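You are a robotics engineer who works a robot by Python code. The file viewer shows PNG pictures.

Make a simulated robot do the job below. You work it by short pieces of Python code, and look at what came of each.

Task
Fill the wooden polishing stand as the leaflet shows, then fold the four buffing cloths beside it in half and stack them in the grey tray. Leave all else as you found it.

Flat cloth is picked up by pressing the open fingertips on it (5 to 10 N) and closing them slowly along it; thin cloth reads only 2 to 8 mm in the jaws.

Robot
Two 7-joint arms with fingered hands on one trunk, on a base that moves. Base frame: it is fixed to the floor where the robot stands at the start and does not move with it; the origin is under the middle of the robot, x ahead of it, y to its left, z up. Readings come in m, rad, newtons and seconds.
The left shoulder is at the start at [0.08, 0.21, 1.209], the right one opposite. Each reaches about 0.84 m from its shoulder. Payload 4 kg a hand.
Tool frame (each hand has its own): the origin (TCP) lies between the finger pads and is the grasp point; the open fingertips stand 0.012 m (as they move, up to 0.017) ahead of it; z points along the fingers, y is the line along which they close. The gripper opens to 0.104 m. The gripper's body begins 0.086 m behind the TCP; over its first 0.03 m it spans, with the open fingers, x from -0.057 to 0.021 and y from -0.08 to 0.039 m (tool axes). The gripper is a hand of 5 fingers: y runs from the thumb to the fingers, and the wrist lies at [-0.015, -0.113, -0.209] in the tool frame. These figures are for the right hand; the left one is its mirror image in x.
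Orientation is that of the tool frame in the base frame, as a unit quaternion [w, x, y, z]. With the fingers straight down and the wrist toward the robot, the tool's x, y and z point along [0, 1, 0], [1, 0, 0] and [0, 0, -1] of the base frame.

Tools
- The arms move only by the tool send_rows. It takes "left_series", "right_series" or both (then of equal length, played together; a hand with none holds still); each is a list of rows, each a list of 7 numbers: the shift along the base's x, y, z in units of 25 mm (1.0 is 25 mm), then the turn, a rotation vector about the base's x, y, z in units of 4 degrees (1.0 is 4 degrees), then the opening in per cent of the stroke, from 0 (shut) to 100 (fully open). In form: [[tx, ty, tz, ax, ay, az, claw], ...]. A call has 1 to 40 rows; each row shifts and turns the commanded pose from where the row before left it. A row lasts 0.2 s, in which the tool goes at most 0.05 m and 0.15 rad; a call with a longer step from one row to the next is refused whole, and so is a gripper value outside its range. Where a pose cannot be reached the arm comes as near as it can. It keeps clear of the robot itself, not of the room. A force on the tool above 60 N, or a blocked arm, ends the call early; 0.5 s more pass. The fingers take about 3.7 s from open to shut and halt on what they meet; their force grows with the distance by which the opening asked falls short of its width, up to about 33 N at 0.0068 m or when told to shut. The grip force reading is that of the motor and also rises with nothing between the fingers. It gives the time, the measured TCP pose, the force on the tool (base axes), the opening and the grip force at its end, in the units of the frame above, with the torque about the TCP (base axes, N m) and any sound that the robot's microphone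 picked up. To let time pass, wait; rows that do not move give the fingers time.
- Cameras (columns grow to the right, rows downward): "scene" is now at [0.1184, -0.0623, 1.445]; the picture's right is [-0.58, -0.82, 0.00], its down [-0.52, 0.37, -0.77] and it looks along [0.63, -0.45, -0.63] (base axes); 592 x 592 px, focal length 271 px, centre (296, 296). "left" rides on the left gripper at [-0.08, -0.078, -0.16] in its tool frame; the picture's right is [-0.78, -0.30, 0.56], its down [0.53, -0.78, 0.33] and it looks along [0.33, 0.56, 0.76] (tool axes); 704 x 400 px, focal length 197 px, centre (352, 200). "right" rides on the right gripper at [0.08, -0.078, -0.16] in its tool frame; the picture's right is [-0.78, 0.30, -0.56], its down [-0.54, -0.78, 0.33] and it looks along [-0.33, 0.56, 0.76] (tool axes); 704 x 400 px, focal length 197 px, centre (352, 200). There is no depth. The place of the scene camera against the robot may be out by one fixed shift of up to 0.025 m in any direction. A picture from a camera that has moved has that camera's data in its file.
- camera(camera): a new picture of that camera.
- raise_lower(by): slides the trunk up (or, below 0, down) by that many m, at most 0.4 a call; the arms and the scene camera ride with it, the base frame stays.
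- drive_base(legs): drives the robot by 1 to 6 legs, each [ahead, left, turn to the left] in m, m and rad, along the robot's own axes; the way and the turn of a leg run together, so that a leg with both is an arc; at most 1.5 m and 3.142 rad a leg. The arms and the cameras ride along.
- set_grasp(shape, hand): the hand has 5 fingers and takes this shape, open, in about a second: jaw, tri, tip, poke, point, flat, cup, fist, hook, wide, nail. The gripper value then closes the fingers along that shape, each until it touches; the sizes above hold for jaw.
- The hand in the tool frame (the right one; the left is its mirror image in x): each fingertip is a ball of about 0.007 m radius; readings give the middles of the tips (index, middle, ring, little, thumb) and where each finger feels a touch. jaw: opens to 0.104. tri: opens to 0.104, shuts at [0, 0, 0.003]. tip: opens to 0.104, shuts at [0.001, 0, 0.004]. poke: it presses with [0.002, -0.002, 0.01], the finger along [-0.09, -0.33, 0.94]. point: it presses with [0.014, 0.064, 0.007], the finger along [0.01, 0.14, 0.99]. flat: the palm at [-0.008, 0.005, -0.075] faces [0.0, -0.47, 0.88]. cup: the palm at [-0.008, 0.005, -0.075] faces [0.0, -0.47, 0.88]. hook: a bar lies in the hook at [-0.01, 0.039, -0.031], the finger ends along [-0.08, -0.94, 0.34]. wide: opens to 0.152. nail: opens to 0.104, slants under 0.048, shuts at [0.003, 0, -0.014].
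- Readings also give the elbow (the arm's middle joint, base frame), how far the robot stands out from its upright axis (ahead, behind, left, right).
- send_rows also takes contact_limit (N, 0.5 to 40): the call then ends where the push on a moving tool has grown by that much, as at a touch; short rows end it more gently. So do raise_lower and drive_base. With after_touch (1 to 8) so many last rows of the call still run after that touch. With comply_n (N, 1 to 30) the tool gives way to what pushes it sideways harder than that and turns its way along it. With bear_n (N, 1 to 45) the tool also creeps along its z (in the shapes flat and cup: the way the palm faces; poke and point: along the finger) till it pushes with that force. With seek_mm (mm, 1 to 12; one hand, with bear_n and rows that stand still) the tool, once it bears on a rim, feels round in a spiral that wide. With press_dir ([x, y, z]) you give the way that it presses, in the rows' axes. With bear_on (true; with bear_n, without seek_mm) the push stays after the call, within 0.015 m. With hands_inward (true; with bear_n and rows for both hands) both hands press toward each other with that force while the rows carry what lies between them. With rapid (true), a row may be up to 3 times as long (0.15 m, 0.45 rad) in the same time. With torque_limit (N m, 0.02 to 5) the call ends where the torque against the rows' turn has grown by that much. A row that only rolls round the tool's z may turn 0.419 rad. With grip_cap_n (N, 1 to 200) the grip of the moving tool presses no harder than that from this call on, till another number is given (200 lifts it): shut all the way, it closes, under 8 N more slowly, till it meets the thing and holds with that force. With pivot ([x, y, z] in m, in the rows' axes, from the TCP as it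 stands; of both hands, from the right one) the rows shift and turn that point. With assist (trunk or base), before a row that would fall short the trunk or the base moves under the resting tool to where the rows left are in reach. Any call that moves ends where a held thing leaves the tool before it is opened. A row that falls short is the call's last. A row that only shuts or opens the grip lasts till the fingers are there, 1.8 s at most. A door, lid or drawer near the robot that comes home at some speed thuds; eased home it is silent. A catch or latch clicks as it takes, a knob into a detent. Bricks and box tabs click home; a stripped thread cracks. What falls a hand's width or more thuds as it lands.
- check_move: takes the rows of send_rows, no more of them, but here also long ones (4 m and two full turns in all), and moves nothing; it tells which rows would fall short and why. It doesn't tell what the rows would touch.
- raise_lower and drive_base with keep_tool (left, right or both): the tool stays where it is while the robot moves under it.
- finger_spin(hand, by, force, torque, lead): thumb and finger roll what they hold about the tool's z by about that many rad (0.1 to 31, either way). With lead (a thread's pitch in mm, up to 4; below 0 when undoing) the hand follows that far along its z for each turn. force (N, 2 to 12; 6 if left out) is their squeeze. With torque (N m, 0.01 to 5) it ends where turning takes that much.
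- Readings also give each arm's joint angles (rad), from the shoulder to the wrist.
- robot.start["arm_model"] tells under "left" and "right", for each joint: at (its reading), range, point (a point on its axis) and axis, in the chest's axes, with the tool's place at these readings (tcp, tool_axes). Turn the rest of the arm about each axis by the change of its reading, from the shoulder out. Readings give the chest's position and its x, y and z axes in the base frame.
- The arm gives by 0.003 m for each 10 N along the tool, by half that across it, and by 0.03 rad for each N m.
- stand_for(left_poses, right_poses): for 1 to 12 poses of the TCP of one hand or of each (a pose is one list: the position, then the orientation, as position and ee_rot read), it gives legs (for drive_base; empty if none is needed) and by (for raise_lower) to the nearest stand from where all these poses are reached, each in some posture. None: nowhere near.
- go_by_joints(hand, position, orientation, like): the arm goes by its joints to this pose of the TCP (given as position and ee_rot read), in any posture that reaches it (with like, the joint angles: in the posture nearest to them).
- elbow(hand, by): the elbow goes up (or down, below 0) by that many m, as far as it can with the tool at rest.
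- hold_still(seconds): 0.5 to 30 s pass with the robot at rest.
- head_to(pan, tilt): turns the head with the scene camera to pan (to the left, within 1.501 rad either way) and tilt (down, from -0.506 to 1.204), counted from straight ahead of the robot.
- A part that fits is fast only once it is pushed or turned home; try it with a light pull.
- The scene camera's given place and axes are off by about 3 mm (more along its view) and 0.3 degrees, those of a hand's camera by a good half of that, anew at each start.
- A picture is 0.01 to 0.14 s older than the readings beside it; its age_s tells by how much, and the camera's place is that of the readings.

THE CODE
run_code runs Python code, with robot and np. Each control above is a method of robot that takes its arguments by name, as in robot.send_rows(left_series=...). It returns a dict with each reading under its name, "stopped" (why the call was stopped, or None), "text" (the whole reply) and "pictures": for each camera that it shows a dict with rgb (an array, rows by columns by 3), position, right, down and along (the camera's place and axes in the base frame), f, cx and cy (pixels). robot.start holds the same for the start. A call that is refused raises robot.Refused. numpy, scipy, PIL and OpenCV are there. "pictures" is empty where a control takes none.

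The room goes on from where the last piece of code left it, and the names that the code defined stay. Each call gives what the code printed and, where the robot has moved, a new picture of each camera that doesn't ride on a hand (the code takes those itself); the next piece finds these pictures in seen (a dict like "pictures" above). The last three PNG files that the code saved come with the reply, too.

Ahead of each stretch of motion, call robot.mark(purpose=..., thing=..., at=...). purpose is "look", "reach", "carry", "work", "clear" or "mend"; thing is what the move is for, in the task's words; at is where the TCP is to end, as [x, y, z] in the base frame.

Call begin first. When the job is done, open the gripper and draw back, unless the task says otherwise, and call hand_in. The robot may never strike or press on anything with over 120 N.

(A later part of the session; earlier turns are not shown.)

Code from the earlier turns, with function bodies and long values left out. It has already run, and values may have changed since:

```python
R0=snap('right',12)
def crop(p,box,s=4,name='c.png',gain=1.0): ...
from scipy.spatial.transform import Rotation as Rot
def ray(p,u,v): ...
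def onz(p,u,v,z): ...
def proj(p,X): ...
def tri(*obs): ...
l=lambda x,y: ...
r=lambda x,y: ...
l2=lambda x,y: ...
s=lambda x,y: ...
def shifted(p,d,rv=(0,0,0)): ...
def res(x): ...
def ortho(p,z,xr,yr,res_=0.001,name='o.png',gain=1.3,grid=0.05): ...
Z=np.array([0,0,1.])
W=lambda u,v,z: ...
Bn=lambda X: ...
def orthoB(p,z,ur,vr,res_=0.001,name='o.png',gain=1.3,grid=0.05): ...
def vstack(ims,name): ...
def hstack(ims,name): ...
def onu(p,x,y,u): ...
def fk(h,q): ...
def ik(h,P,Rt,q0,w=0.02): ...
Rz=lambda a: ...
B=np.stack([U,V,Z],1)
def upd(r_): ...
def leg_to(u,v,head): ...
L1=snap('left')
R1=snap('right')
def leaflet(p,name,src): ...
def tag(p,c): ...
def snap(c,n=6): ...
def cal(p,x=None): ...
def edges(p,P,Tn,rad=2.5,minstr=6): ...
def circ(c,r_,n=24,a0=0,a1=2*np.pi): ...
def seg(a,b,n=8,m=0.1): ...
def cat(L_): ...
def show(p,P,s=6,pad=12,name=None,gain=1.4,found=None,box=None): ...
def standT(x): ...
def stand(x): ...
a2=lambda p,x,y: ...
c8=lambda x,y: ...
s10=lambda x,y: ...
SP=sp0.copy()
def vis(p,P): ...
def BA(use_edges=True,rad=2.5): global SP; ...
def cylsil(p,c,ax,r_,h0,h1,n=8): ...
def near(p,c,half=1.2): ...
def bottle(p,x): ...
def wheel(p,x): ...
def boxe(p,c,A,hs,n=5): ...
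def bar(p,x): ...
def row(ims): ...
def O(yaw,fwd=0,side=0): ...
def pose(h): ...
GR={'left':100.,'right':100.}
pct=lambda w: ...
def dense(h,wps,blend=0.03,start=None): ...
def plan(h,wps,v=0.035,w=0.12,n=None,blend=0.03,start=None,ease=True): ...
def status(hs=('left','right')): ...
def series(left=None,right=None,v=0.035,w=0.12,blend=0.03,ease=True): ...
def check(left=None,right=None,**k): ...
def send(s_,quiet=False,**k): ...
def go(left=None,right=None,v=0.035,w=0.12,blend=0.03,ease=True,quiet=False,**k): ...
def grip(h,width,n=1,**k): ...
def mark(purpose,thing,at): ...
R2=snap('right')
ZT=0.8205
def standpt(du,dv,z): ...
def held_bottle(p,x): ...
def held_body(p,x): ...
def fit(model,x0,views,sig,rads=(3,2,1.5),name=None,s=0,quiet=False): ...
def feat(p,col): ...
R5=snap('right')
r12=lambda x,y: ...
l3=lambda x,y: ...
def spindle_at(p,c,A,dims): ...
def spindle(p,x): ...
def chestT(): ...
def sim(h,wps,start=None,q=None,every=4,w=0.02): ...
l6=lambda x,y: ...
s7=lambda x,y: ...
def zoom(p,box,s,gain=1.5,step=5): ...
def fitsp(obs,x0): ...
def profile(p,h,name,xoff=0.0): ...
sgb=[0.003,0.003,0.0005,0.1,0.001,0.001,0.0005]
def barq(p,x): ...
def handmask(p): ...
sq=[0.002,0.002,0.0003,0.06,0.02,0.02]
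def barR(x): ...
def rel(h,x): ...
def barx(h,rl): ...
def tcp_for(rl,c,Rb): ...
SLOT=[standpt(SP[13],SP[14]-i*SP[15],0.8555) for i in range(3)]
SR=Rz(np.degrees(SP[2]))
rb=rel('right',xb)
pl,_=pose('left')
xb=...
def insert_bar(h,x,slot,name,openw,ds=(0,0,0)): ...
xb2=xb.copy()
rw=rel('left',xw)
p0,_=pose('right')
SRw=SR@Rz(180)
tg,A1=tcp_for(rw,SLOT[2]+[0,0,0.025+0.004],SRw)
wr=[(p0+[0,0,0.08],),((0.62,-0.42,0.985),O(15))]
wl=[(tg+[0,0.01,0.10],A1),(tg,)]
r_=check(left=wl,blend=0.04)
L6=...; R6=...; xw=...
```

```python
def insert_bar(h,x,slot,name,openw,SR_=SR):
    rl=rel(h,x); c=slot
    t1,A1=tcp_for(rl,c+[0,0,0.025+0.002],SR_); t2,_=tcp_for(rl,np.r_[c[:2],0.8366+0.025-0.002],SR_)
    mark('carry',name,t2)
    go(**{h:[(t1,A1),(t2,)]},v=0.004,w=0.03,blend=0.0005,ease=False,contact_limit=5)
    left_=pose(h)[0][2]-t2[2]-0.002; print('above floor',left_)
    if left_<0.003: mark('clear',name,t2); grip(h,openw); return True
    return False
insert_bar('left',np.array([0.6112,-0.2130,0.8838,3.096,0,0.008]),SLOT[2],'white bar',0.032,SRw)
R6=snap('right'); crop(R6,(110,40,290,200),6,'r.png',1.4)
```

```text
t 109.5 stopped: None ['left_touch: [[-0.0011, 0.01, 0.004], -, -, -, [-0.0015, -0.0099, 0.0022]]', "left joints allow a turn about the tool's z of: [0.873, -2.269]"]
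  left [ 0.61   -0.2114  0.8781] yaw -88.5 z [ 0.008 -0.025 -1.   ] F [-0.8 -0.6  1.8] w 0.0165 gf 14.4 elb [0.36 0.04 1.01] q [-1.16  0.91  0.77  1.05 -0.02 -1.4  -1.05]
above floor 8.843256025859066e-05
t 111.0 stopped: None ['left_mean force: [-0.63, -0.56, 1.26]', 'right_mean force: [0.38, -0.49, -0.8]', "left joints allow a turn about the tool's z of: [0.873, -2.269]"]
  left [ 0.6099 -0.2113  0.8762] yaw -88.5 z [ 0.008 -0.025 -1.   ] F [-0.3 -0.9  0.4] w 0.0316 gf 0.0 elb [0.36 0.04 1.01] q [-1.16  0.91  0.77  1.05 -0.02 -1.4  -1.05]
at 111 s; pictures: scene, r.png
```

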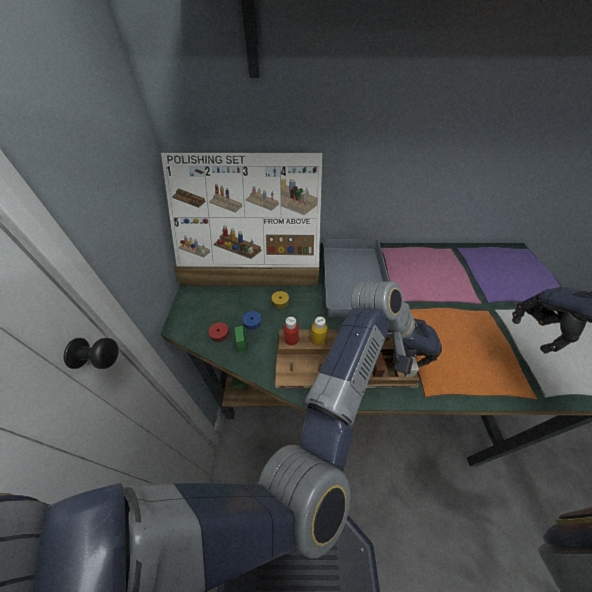

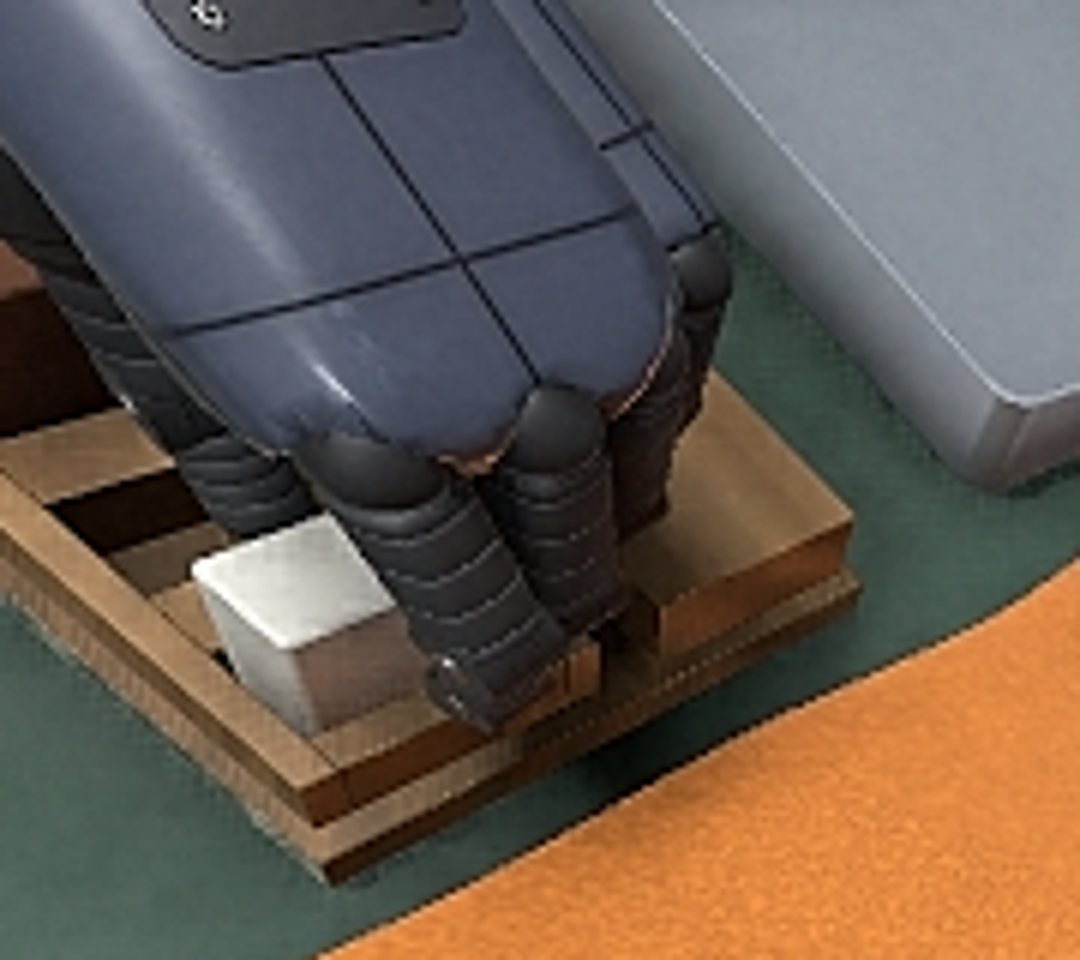

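```python
p0,_=pose('left'); gb=np.array([0.6938,0.1856,0.862]); GY=13.2
mark('reach','green bar',gb+[0,0,0.028])
go(left=[(p0+[0,0,0.10],),((0.68,0.14,0.985),O(GY),0.056),(gb+[0,0,0.08],),(gb+[0,0,0.028],)],v=0.036,w=0.135,blend=0.04)
L6=snap('left'); xg,i1=fit(bar,[0.6938,0.1856,ZT,0.23,0.044,0.0192,0.05],[L6],sgb); hstack(i1,'a.png')
R6=snap('right'); crop(R6,(60,0,340,220),4,'r.png',1.3)
```

```text
t 115.7 stopped: None ["left joints allow a turn about the tool's z of: [1.571, -2.967]"]
  left [0.6935 0.1857 0.8898] yaw 13.1 z [-0.004  0.    -1.   ] F [-1.1 -0.9  0.2] w 0.0558 gf 0.0 elb [0.33 0.11 0.95] q [-1.12  0.56  1.13  1.85 -0.57 -1.39 -0.  ]
[0.6949 0.1865 0.8205 0.2156 0.0437 0.0201 0.0498] med 0.13
at 116 s; pictures: scene, a.png, r.png
```

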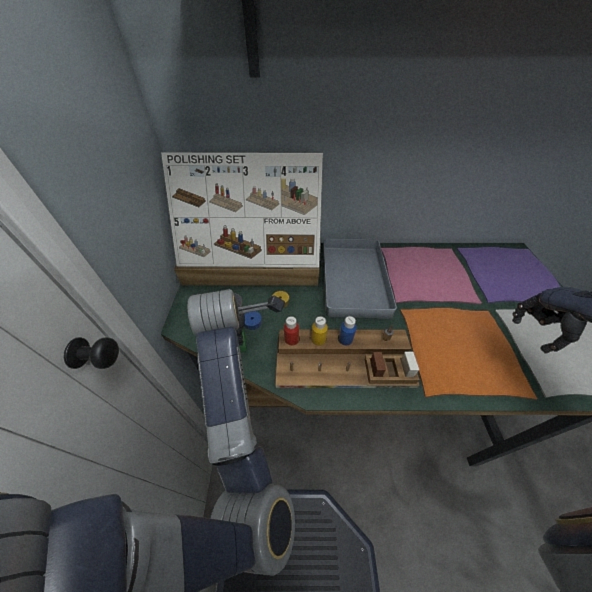

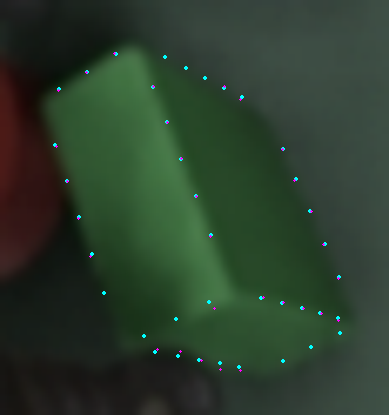

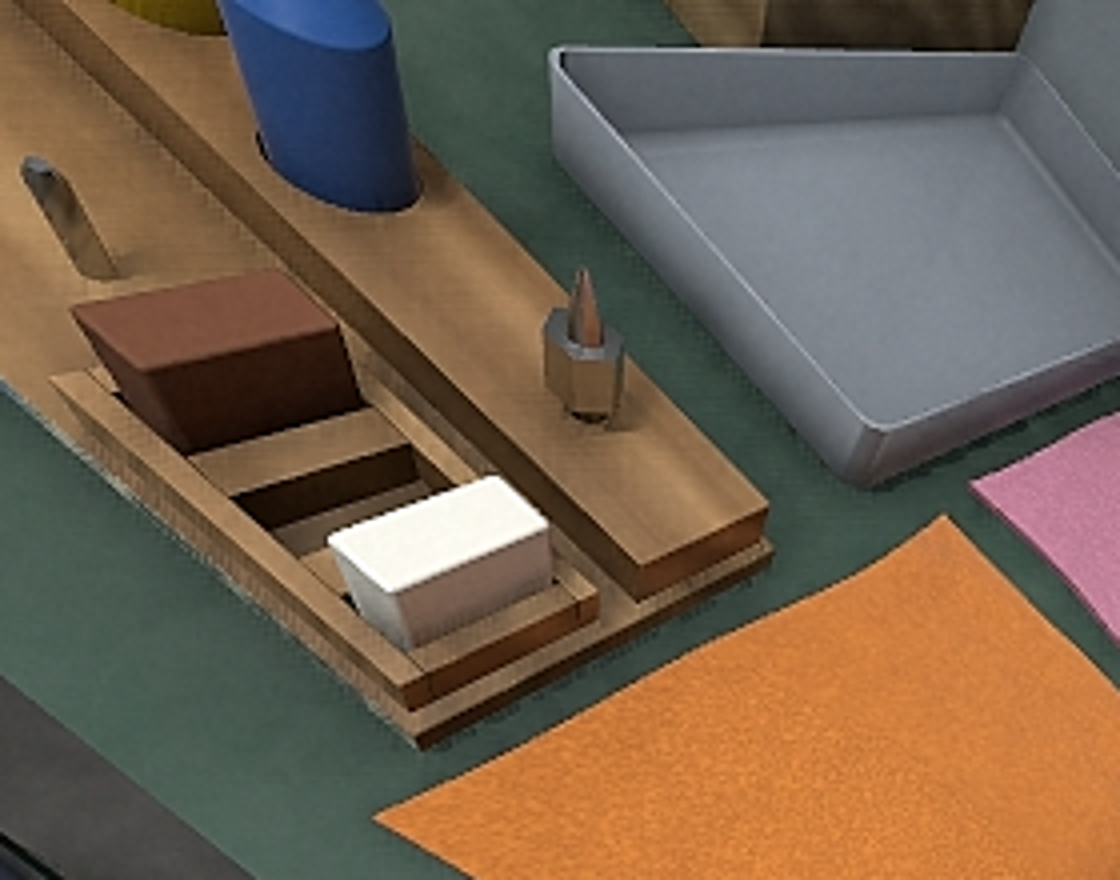

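```python
gb=np.array([0.6948,0.1861,0.862]); mark('reach','green bar',gb)
go(left=[(gb,O(12.7))],v=0.015,quiet=True); grip('left',0,n=2,grip_cap_n=14)
L6=snap('left'); xg,i1=fit(barq,[0.6945,0.186,ZT+0.025,0.22,0,0],[L6],sq); rg=rel('left',xg)
tg,A1=tcp_for(rg,SLOT[1]+[0,0,0.025+0.004],SR); p0,_=pose('left')
wl=[(p0+[-0.02,0,0.10],),((0.595,0.08,0.975),A1),(tg+[-0.01,0,0.075],),(tg+[0,0,0.04],),(tg,)]
r_=check(left=wl,blend=0.035)
if 'every row' in r_['text']:
    mark('carry','green bar',tg); go(left=wl,v=0.033,blend=0.035)
    R6=snap('right'); L6=snap('left'); x0=barx('left',rg); print(x0)
    for vs in ([L6],[R6],[R6,L6]):
        xg,i3=fit(barq,x0,vs,sq,rads=(2,1.5,1.2)); print(SLOT[1]-(xg[:3]-0.025*barR(xg)[:,2]))
    hstack(i3,'a.png')
    show(cal(R6),stand(SP)[0],6,box=(90,40,270,200),name='r.png'); show(cal(L6),stand(SP)[0],6,box=(290,160,460,310),name='l.png')
```

```text
t 118.6 stopped: None ['left_mean force: [0.19, 0.33, 0.5]', 'left_touch: [[0.0013, 0.0212, 0.0045], -, -, -, [0.0, -0.0228, 0.0031]]', 'right_mean force: [0.26, -0.86, -1.04]', "left joints allow a turn about the tool's z of: [1.745, -2.967]"]
  left [0.6948 0.1864 0.8624] yaw 12.7 z [ 0.004  0.002 -1.   ] F [0.  0.3 0.5] w 0.0377 gf 14.0 elb [0.31 0.12 0.94] q [-1.17  0.5   1.2   1.8  -0.53 -1.31  0.03]
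[ 0.6946  0.1863  0.8455  0.2508 -0.0112  0.0015] med 0.13
18 rows: every row is in reach
left fingertips at the last pose, as now bent (base frame): [[0.556, -0.358, 0.897], [0.531, -0.342, 0.957], [0.532, -0.325, 0.964], [0.536, -0.314, 0.969], [0.504, -0.342, 0.899]]
t 122.9 stopped: None ['left_touch: [[0.0011, 0.022, 0.0038], -, -, -, [0.0008, -0.0225, 0.0027]]', "left joints allow a turn about the tool's z of: [2.618, -1.047]"]
  left [ 0.6114 -0.1769  0.9011] yaw -1.7 z [-0.01  0.   -1.  ] F [-0.1  0.4  1.1] w 0.0376 gf 14.2 elb [0.28 0.03 1.01] q [-1.48  0.89  0.75  1.19 -1.   -1.38  0.7 ]
[ 0.6109 -0.177   0.8842  0.0004  0.003   0.0001]
[ 0.611  -0.1763  0.8843 -0.0488  0.021  -0.0563] med 0.19
[ 0.0002  0.0011 -0.0038]
[ 0.6113 -0.1761  0.8842 -0.0002  0.0357 -0.0147] med 0.22
[ 0.0001 -0.     -0.0037]
[ 0.6113 -0.1759  0.8841 -0.0398  0.0282 -0.0183] med 0.21
[-0.     -0.0002 -0.0036]
at 123 s; pictures: scene, a.png, r.png, l.png
```

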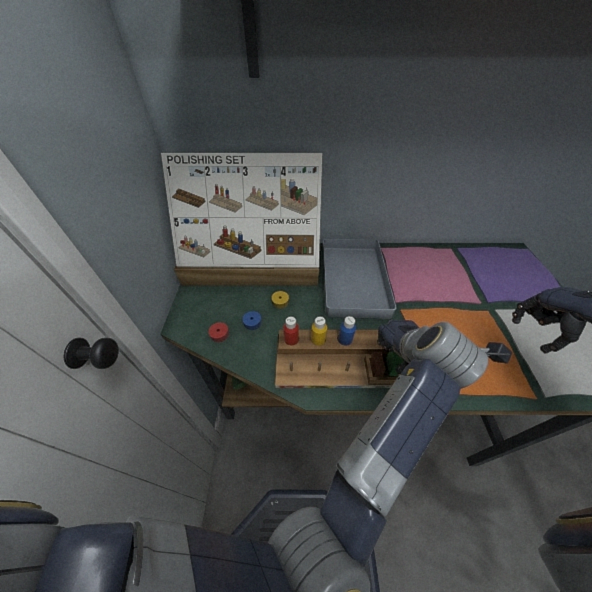

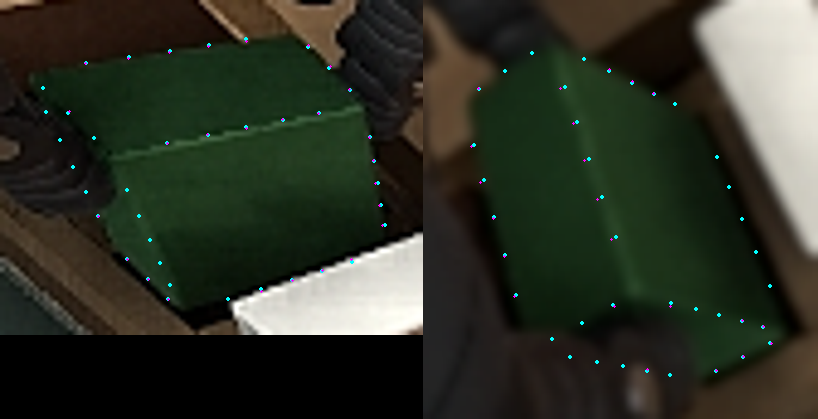

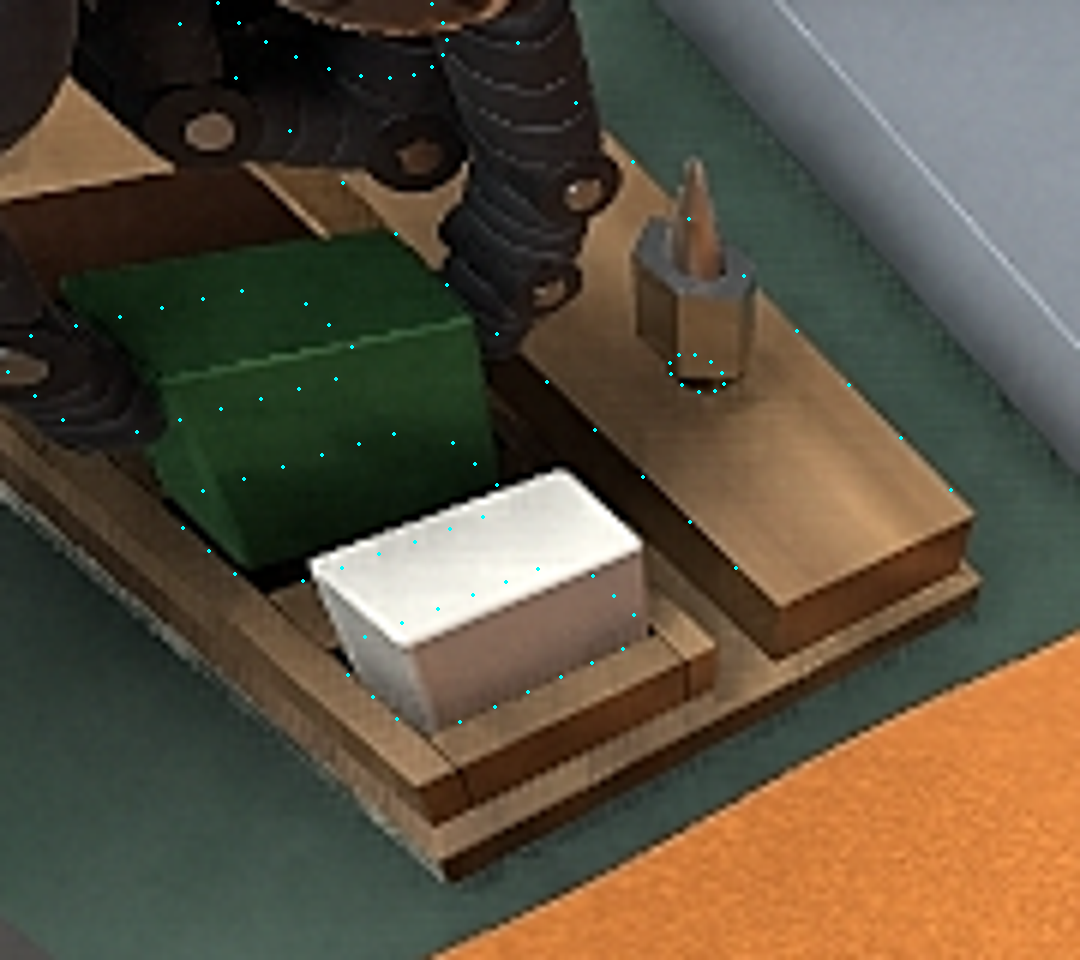

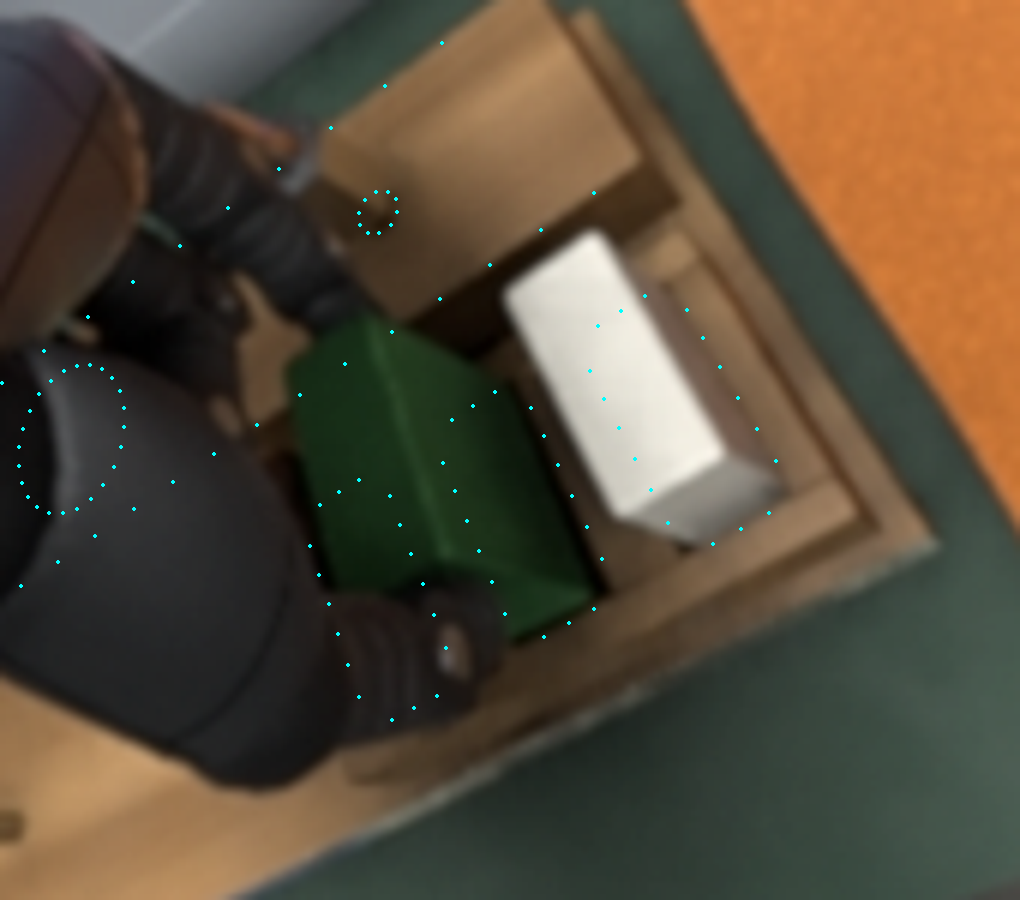

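```python
def bright(p,g=2.5):
    q=dict(p); q['rgb']=np.clip(255*(p['rgb']/255.*g)**0.8,0,255).astype(np.uint8); return q
R6=snap('right',12); L6=snap('left',12)
for vs in ([L6],[R6],[R6,L6]):
    xg,i3=fit(barq,x0,[bright(p) for p in vs],sq,rads=(2,1.5,1.2)); print(SLOT[1]-(xg[:3]-0.025*barR(xg)[:,2]))
hstack(i3,'a.png'); zoom(L6,(360,215,410,280),14,gain=2.5).save('b.png')
```

```text
[ 0.6109 -0.1775  0.8842 -0.0074  0.018  -0.0372] med 0.17
[ 0.0002  0.0019 -0.0038]
[ 0.6114 -0.176   0.8841 -0.0068  0.0362 -0.0143] med 0.21
[ 0.0001 -0.0001 -0.0037]
[ 0.6115 -0.1758  0.8839 -0.0176  0.0343 -0.016 ] med 0.25
[-0.0001 -0.0004 -0.0034]
at 123 s; pictures: a.png, b.png
```

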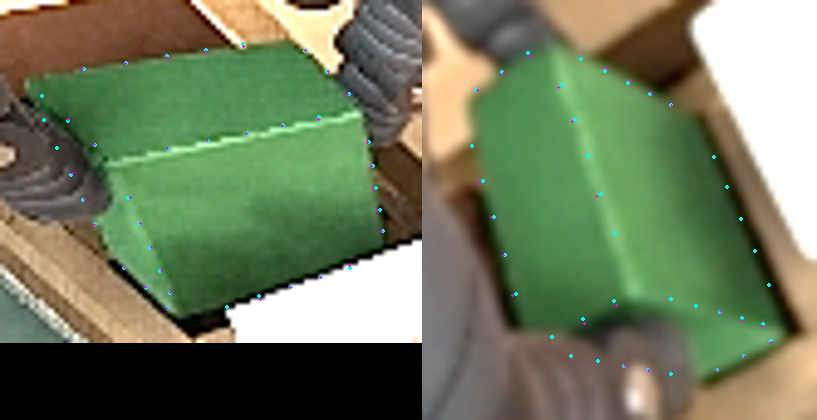

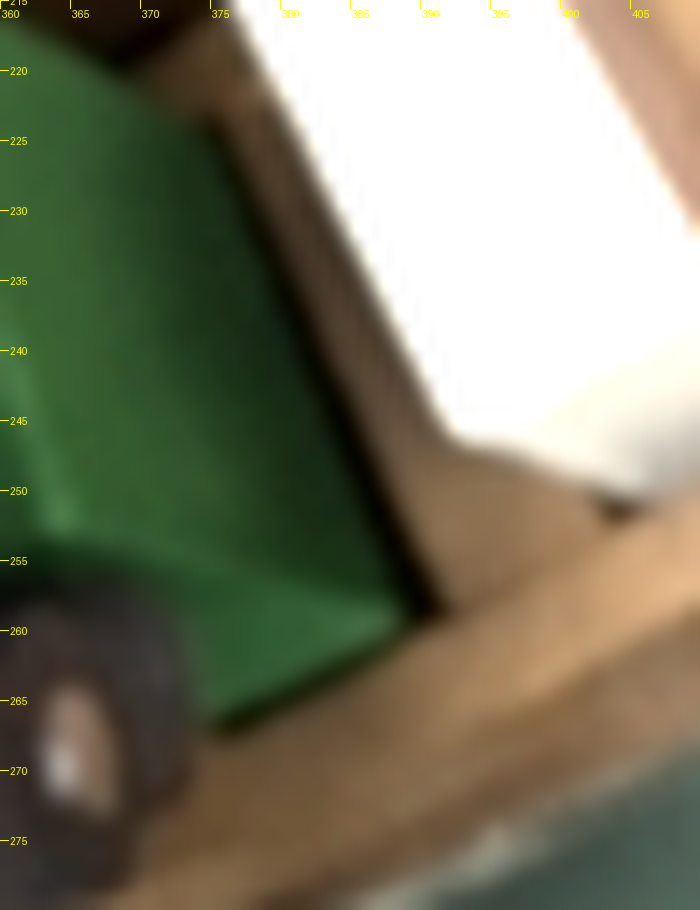

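```python
insert_bar('left',np.array([0.6107,-0.1764,0.8842,-0.012,0.025,-0.015]),SLOT[1],'green bar',0.054)
R6=snap('right'); crop(R6,(90,40,270,200),6,'r.png',1.4)
```

```text
t 124.6 stopped: None ['left_touch: [[0.0014, 0.0221, 0.0039], -, -, -, [0.0, -0.0231, 0.0025]]', "left joints allow a turn about the tool's z of: [2.618, -1.047]"]
  left [ 0.6106 -0.1775  0.8783] yaw -1.1 z [ 0.014  0.009 -1.   ] F [-0.5 -0.5  2.2] w 0.0376 gf 14.0 elb [0.28 0.04 1.  ] q [-1.48  0.85  0.74  1.15 -1.01 -1.33  0.77]
above floor -0.00020217182454695774
t 126.1 stopped: None ['left_mean force: [-0.71, -1.23, 0.68]', 'right_mean force: [0.47, -0.63, -1.54]', "left joints allow a turn about the tool's z of: [2.618, -1.047]"]
  left [ 0.6104 -0.1776  0.8772] yaw -1.1 z [ 0.014  0.009 -1.   ] F [-0.5 -2.1  0.2] w 0.0547 gf 0.0 elb [0.28 0.04 1.  ] q [-1.48  0.85  0.74  1.15 -1.01 -1.33  0.77]
at 126 s; pictures: scene, r.png
```

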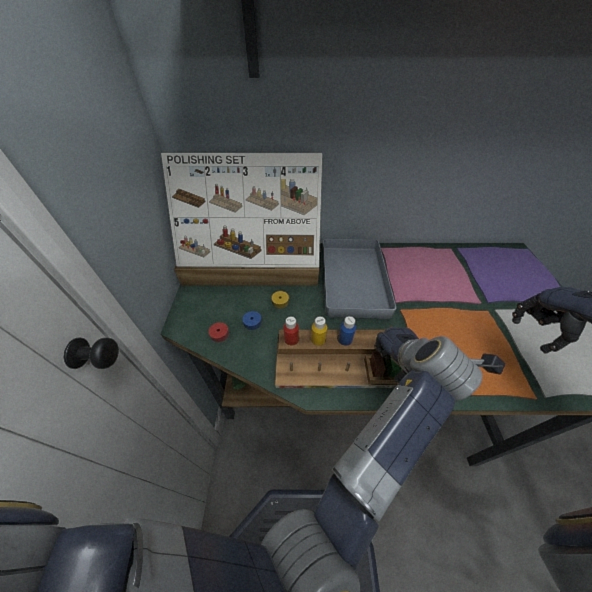

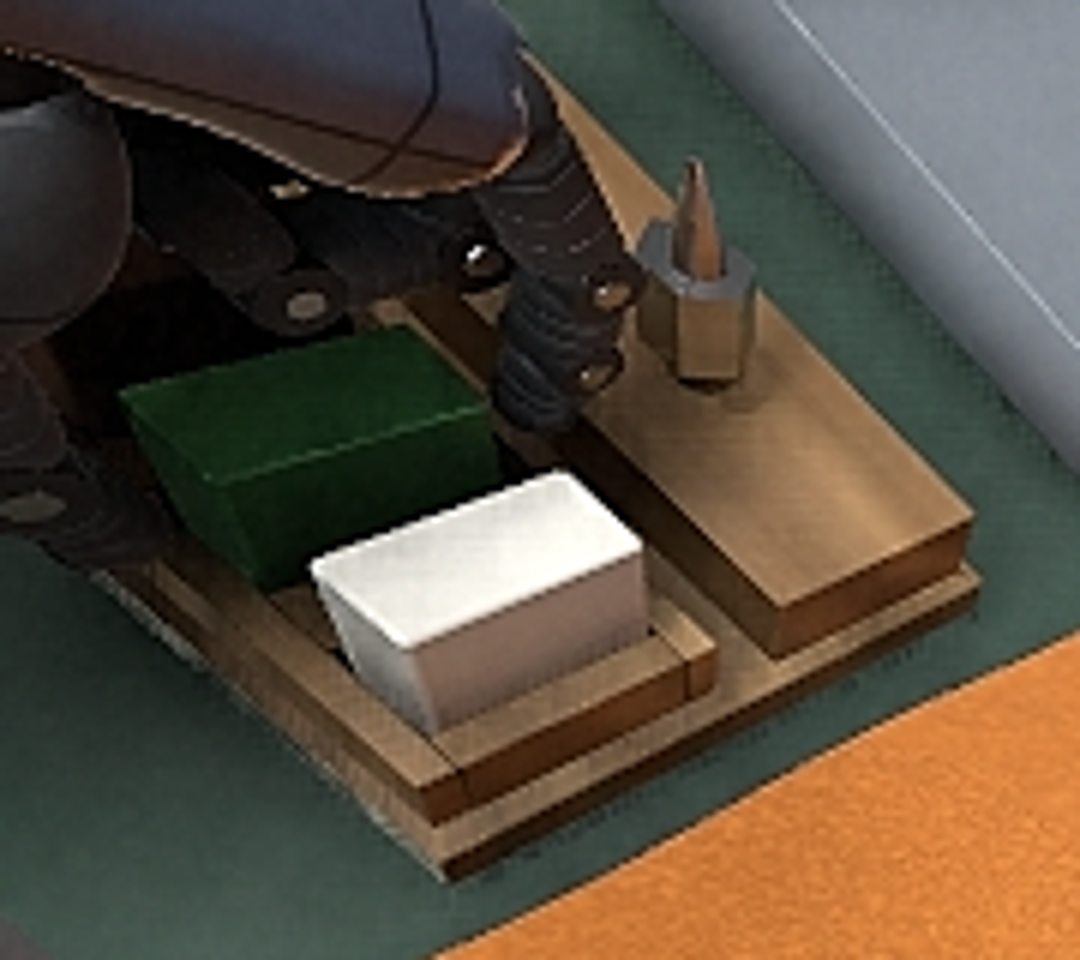

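```python
def pegs(p,x,idx=(0,1,2)):
    pu,pv,zt,r_,zb=x; L_=[]
    for i in idx:
        c=W(*standpt(pu,pv-0.066*i,0)); L_+=[cylsil(p,c,Z,r_,zb+0.002,zt-0.002,6),circ(c+Z*zt,r_,6),circ(c+Z*zb,r_,3,*near(p,c,0.9))]
    return cat(L_)
PG,ims=fit(pegs,[-0.0695,0,0.8687,0.003,0.8362],[R0,R1,R2,L1,R5,R6],[0.002,0.002,0.002,0.001,0.001],rads=(2,1.5,1.2)); vstack([show(cal(p),pegs(cal(p),PG)[0],5) for p in (R1,L1,R5)],'a.png')
PEG=[standpt(PG[0],PG[1]-0.066*i,PG[2]) for i in range(3)]; print(PEG)
p0,_=pose('left'); mark('clear','green bar',p0+[0,0,0.1]); go(left=[(p0+[0,0,0.05],),(p0+[0.0,0.02,0.10],)],quiet=True)
yw=np.array([0.8398,0.0915,0.8345]); mark('reach','yellow wheel',yw+[0,0,0.03])
upd(robot.set_grasp(shape='tri',hand='left')); GR['left']=100.
go(left=[(yw+[-0.01,-0.01,0.15],O(25),0.068),(yw+[0,0,0.08],),(yw+[0,0,0.03],)],v=0.036,blend=0.04)
L6=snap('left'); sw_=[0.003,0.003,0.0003,0.001,0.0003,0.0005]
xw,i1=fit(wheel,[0.8398,0.0915,ZT,0.025,0.8405,0.004],[L6],sw_); hstack(i1,'b.png')
```

```text
[-0.0697  0.0001  0.8681  0.0038  0.8357] med 0.2
[array([0.6145, 0.0558, 0.8681]), array([ 0.6144, -0.0102,  0.8681]), array([ 0.6142, -0.0762,  0.8681])]
t 131.6 stopped: None ["left joints allow a turn about the tool's z of: [1.92, -0.873]"]
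  left [0.8397 0.0918 0.8644] yaw 25.2 z [ 0.001  0.008 -1.   ] F [-0.  -0.9  2.8] w 0.0692 gf 0.0 elb [0.43 0.07 1.02] q [-0.79  0.95  0.88  0.98 -1.03 -1.13  0.59]
[0.84   0.0914 0.8206 0.0251 0.8404 0.004 ] med 0.09
at 132 s; pictures: scene, a.png, b.png
```

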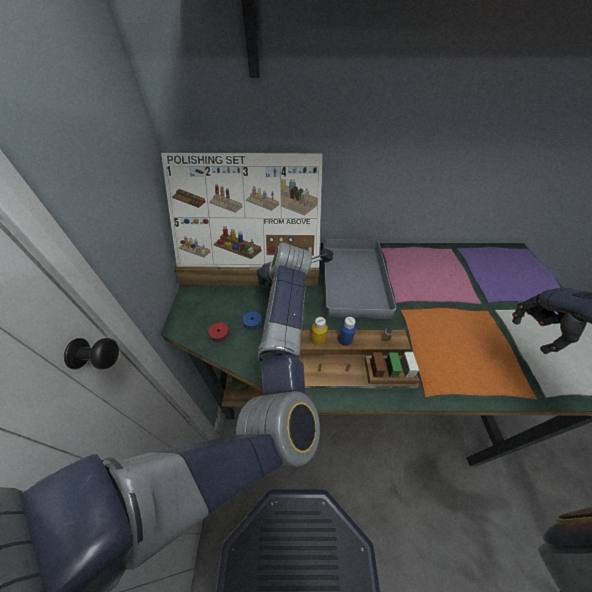

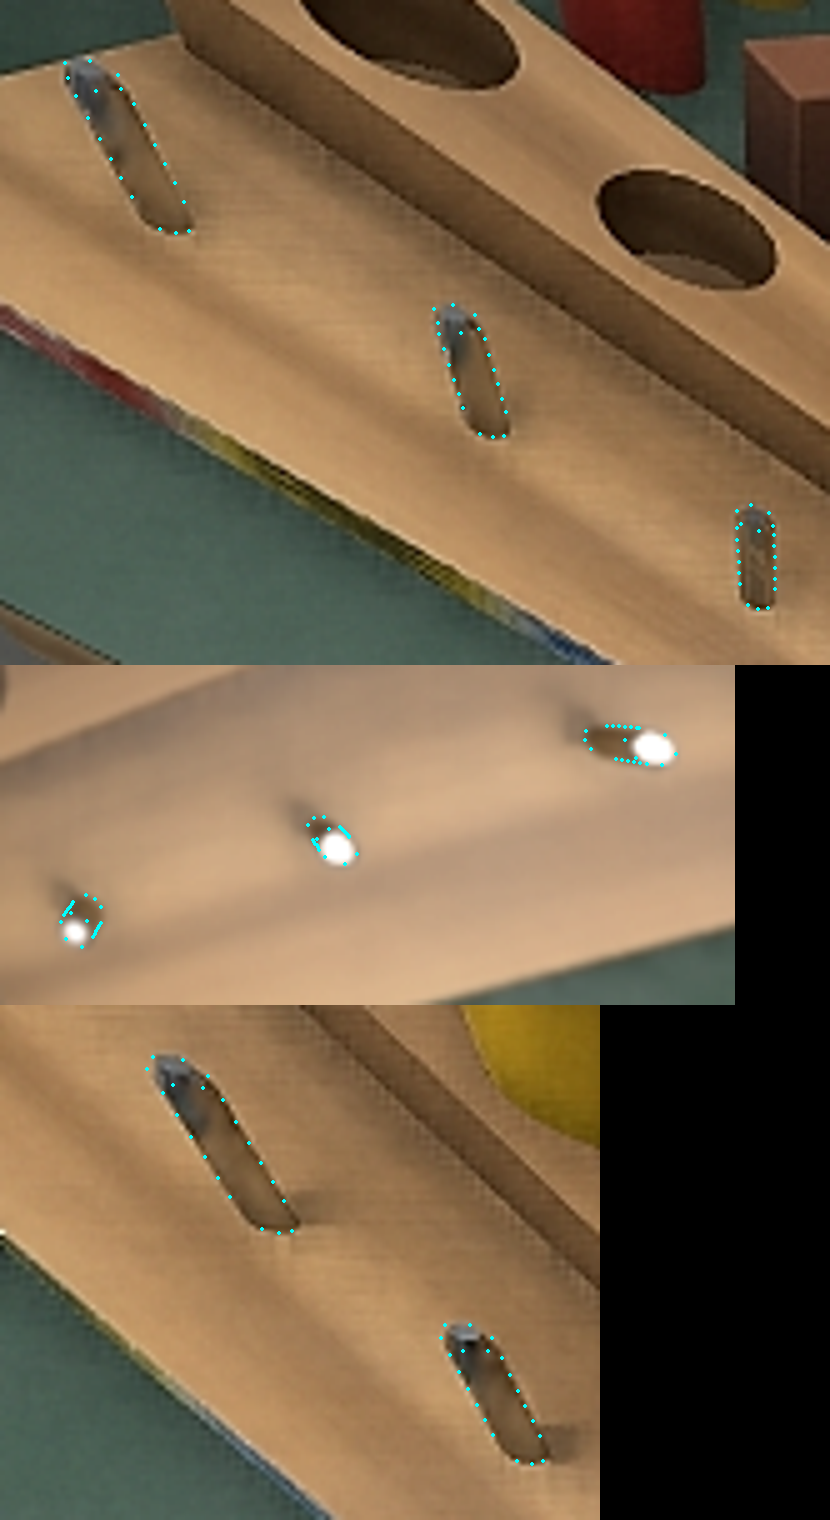

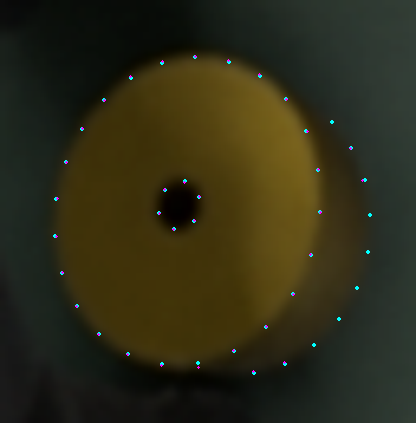

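```python
def wheelq(p,x):
    u,v,z,tu,tv=x; c=W(u,v,z); ax=B@np.array([tu,tv,1]); ax/=np.linalg.norm(ax); Rm=Rot.align_vectors([ax],[Z])[0].as_matrix()
    P,Tn=cat([circ([0,0,0.02],0.025,32),circ([0,0,0],0.025,12,*near(p,c)),circ([0,0,0.02],0.0041,8)]); return P@Rm.T+c,Tn@Rm.T
def wrel(h,x):
    p,A=pose(h); a=np.array([x[3],x[4],1]); return A.T@(x[:3]-p),A.T@a/np.linalg.norm(a)
def wx(h,rl):
    p,A=pose(h); a=A@rl[1]; return np.r_[p+A@rl[0],a[:2]/a[2]]
def wtcp(rl,c,A):
    A=Rot.align_vectors([[0,0,1]],[A@rl[1]])[0].as_matrix()@A; return c-A@rl[0],A
swq=[0.002,0.002,0.0002,0.015,0.015]
yw=np.array([0.8402,0.0915,0.8352]); mark('reach','yellow wheel',yw)
go(left=[(yw,O(25),0.062)],v=0.015,quiet=True); grip('left',0,n=2,grip_cap_n=14)
L6=snap('left'); xw,i1=fit(wheelq,[0.84,0.0914,ZT,0,0],[bright(L6)],swq); rl=wrel('left',xw); p0,_=pose('left')
tg,A1=wtcp(rl,PEG[1]+[0,0,0.045],O(50))
wl=[(p0+[0,0,0.145],),(tg+[-0.004,0,0.055],A1),(tg,)]
r_=check(left=wl,blend=0.025)
if 'every row' in r_['text']:
    mark('carry','yellow wheel',tg); go(left=wl,v=0.033,blend=0.025)
    L7=snap('left',10); x0=wx('left',rl); print(x0)
    xw,i3=fit(wheelq,x0,[bright(L7,1.5)],swq,rads=(2,1.5,1.2)); hstack(i1+i3,'a.png')
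    show(cal(L7),np.r_[stand(SP)[0],pegs(cal(L7),PG)[0]],5,box=(290,120,530,340),name='l.png')
```

```text
t 134.7 stopped: None ['left_mean force: [-0.89, -2.4, 0.38]', 'left_touch: [[-0.0067, 0.0198, 0.0043], [0.0072, 0.0206, 0.003], -, -, [-0.0011, -0.0229, 0.0034]]', 'right_mean force: [0.4, -0.62, -1.71]', "left joints allow a turn about the tool's z of: [1.92, -0.698]"]
  left [0.8401 0.0921 0.8351] yaw 24.6 z [ 0.003  0.001 -1.   ] F [-0.2 -2.7  0.2] w 0.0381 gf 14.1 elb [0.43 0.08 1.02] q [-0.78  0.91  0.88  0.93 -1.01 -1.06  0.62]
[ 0.8394  0.0917  0.8204  0.0081 -0.0128] med 0.32
14 rows: every row is in reach
left fingertips at the last pose, as now bent (base frame): [[0.609, -0.187, 0.925], [0.601, -0.172, 0.925], [0.564, -0.174, 0.991], [0.557, -0.166, 0.996], [0.561, -0.209, 0.925]]
t 138.2 stopped: None ['left_touch: [[-0.0068, 0.0207, 0.005], [0.0072, 0.0199, 0.0026], -, -, [-0.0002, -0.0227, 0.0033]]', "left joints allow a turn about the tool's z of: [2.443, -1.92]"]
  left [ 0.6142 -0.0102  0.928 ] yaw 49.9 z [ 0.011 -0.008 -1.   ] F [-0.3 -1.   1. ] w 0.0377 gf 14.0 elb [0.28 0.03 1.01] q [-1.49  0.88  0.91  1.44 -1.35 -1.74  1.16]
[ 0.6138 -0.011   0.9134  0.0041  0.0022]
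[ 0.6135 -0.0107  0.9133  0.009  -0.0021] med 0.17
at 138 s; pictures: scene, a.png, l.png
```

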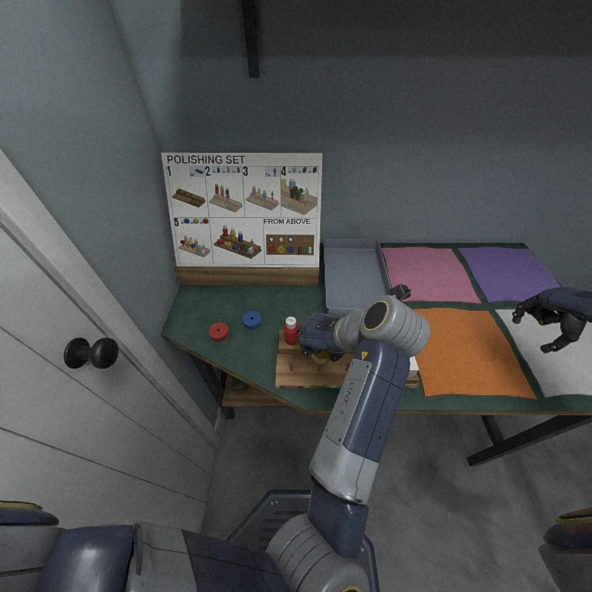

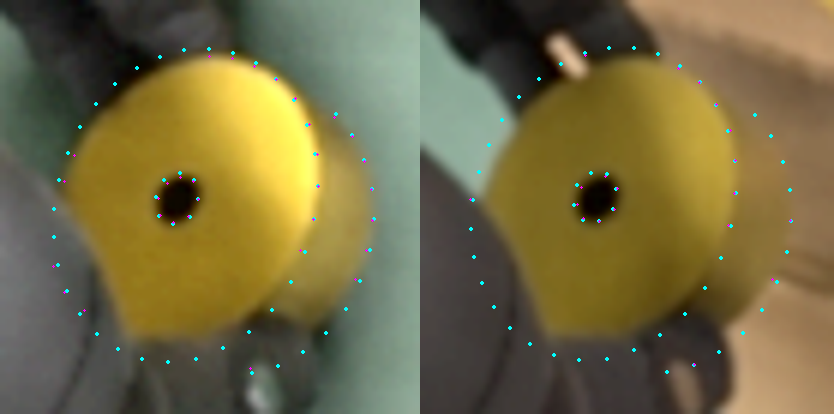

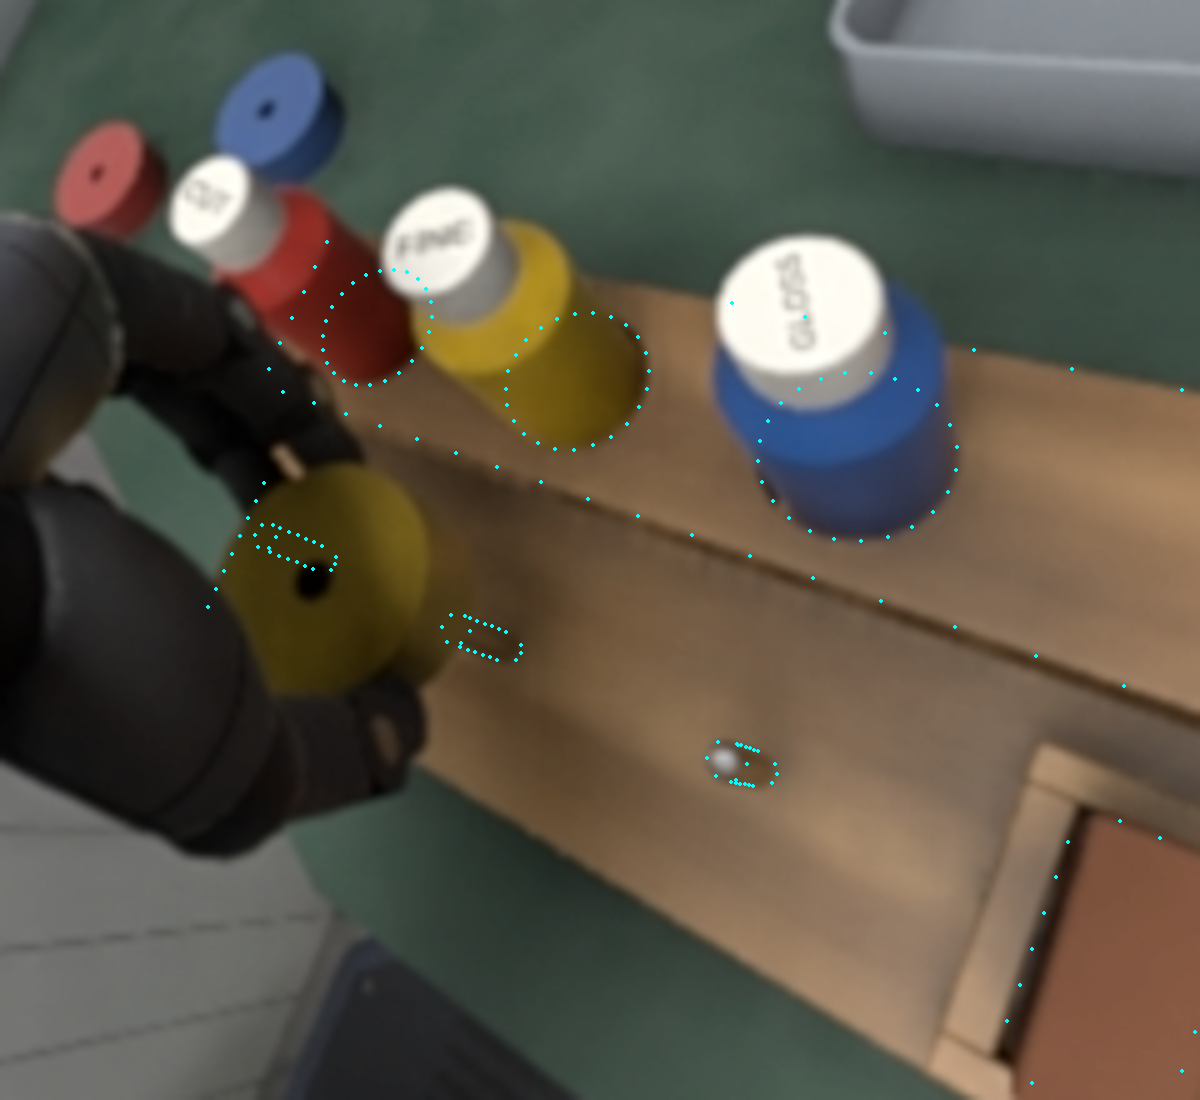

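```python
p1,A1=pose('left'); d=np.r_[PEG[1][:2]-(xw[:2]+0.02*xw[3:5]),0]; print(d)
rl=wrel('left',np.r_[xw[:2]+0.02*xw[3:5],xw[2],0.003,0])
tg=p1+d+[0,0,PEG[1][2]+0.004-xw[2]]
mark('carry','yellow wheel',tg); go(left=[(tg,)],v=0.015)
L7=snap('left',10); S7=snap('scene',10); R7=snap('right',10); x0=wx('left',rl); print(x0)
xw,i3=fit(wheelq,x0,[bright(L7,1.5),S7,R7],swq,rads=(2,1.5,1.2)); hstack(i3,'a.png')
show(cal(L7),np.r_[stand(SP)[0],pegs(cal(L7),PG)[0]],5,box=(290,120,530,340),name='l.png'); crop(R7,(0,0,240,160),5,'r.png',1.4)
```

```text
[0.0007 0.0006 0.    ]
t 139.5 stopped: None ['left_touch: [[-0.0072, 0.02, 0.0038], [0.0076, 0.0198, 0.0029], -, -, [-0.0012, -0.0225, 0.0031]]', "left joints allow a turn about the tool's z of: [2.793, -1.745]"]
  left [ 0.6152 -0.0096  0.8864] yaw 49.9 z [ 0.011 -0.008 -1.   ] F [ 0.  -1.5  1.5] w 0.0377 gf 14.2 elb [0.27 0.04 0.99] q [-1.5   0.8   0.94  1.4  -1.29 -1.69  1.25]
[ 0.6146 -0.0102  0.8717  0.003  -0.    ]
[ 0.6155 -0.0094  0.8717  0.0191 -0.0045] med 0.21
at 140 s; pictures: scene, a.png, l.png, r.png
```

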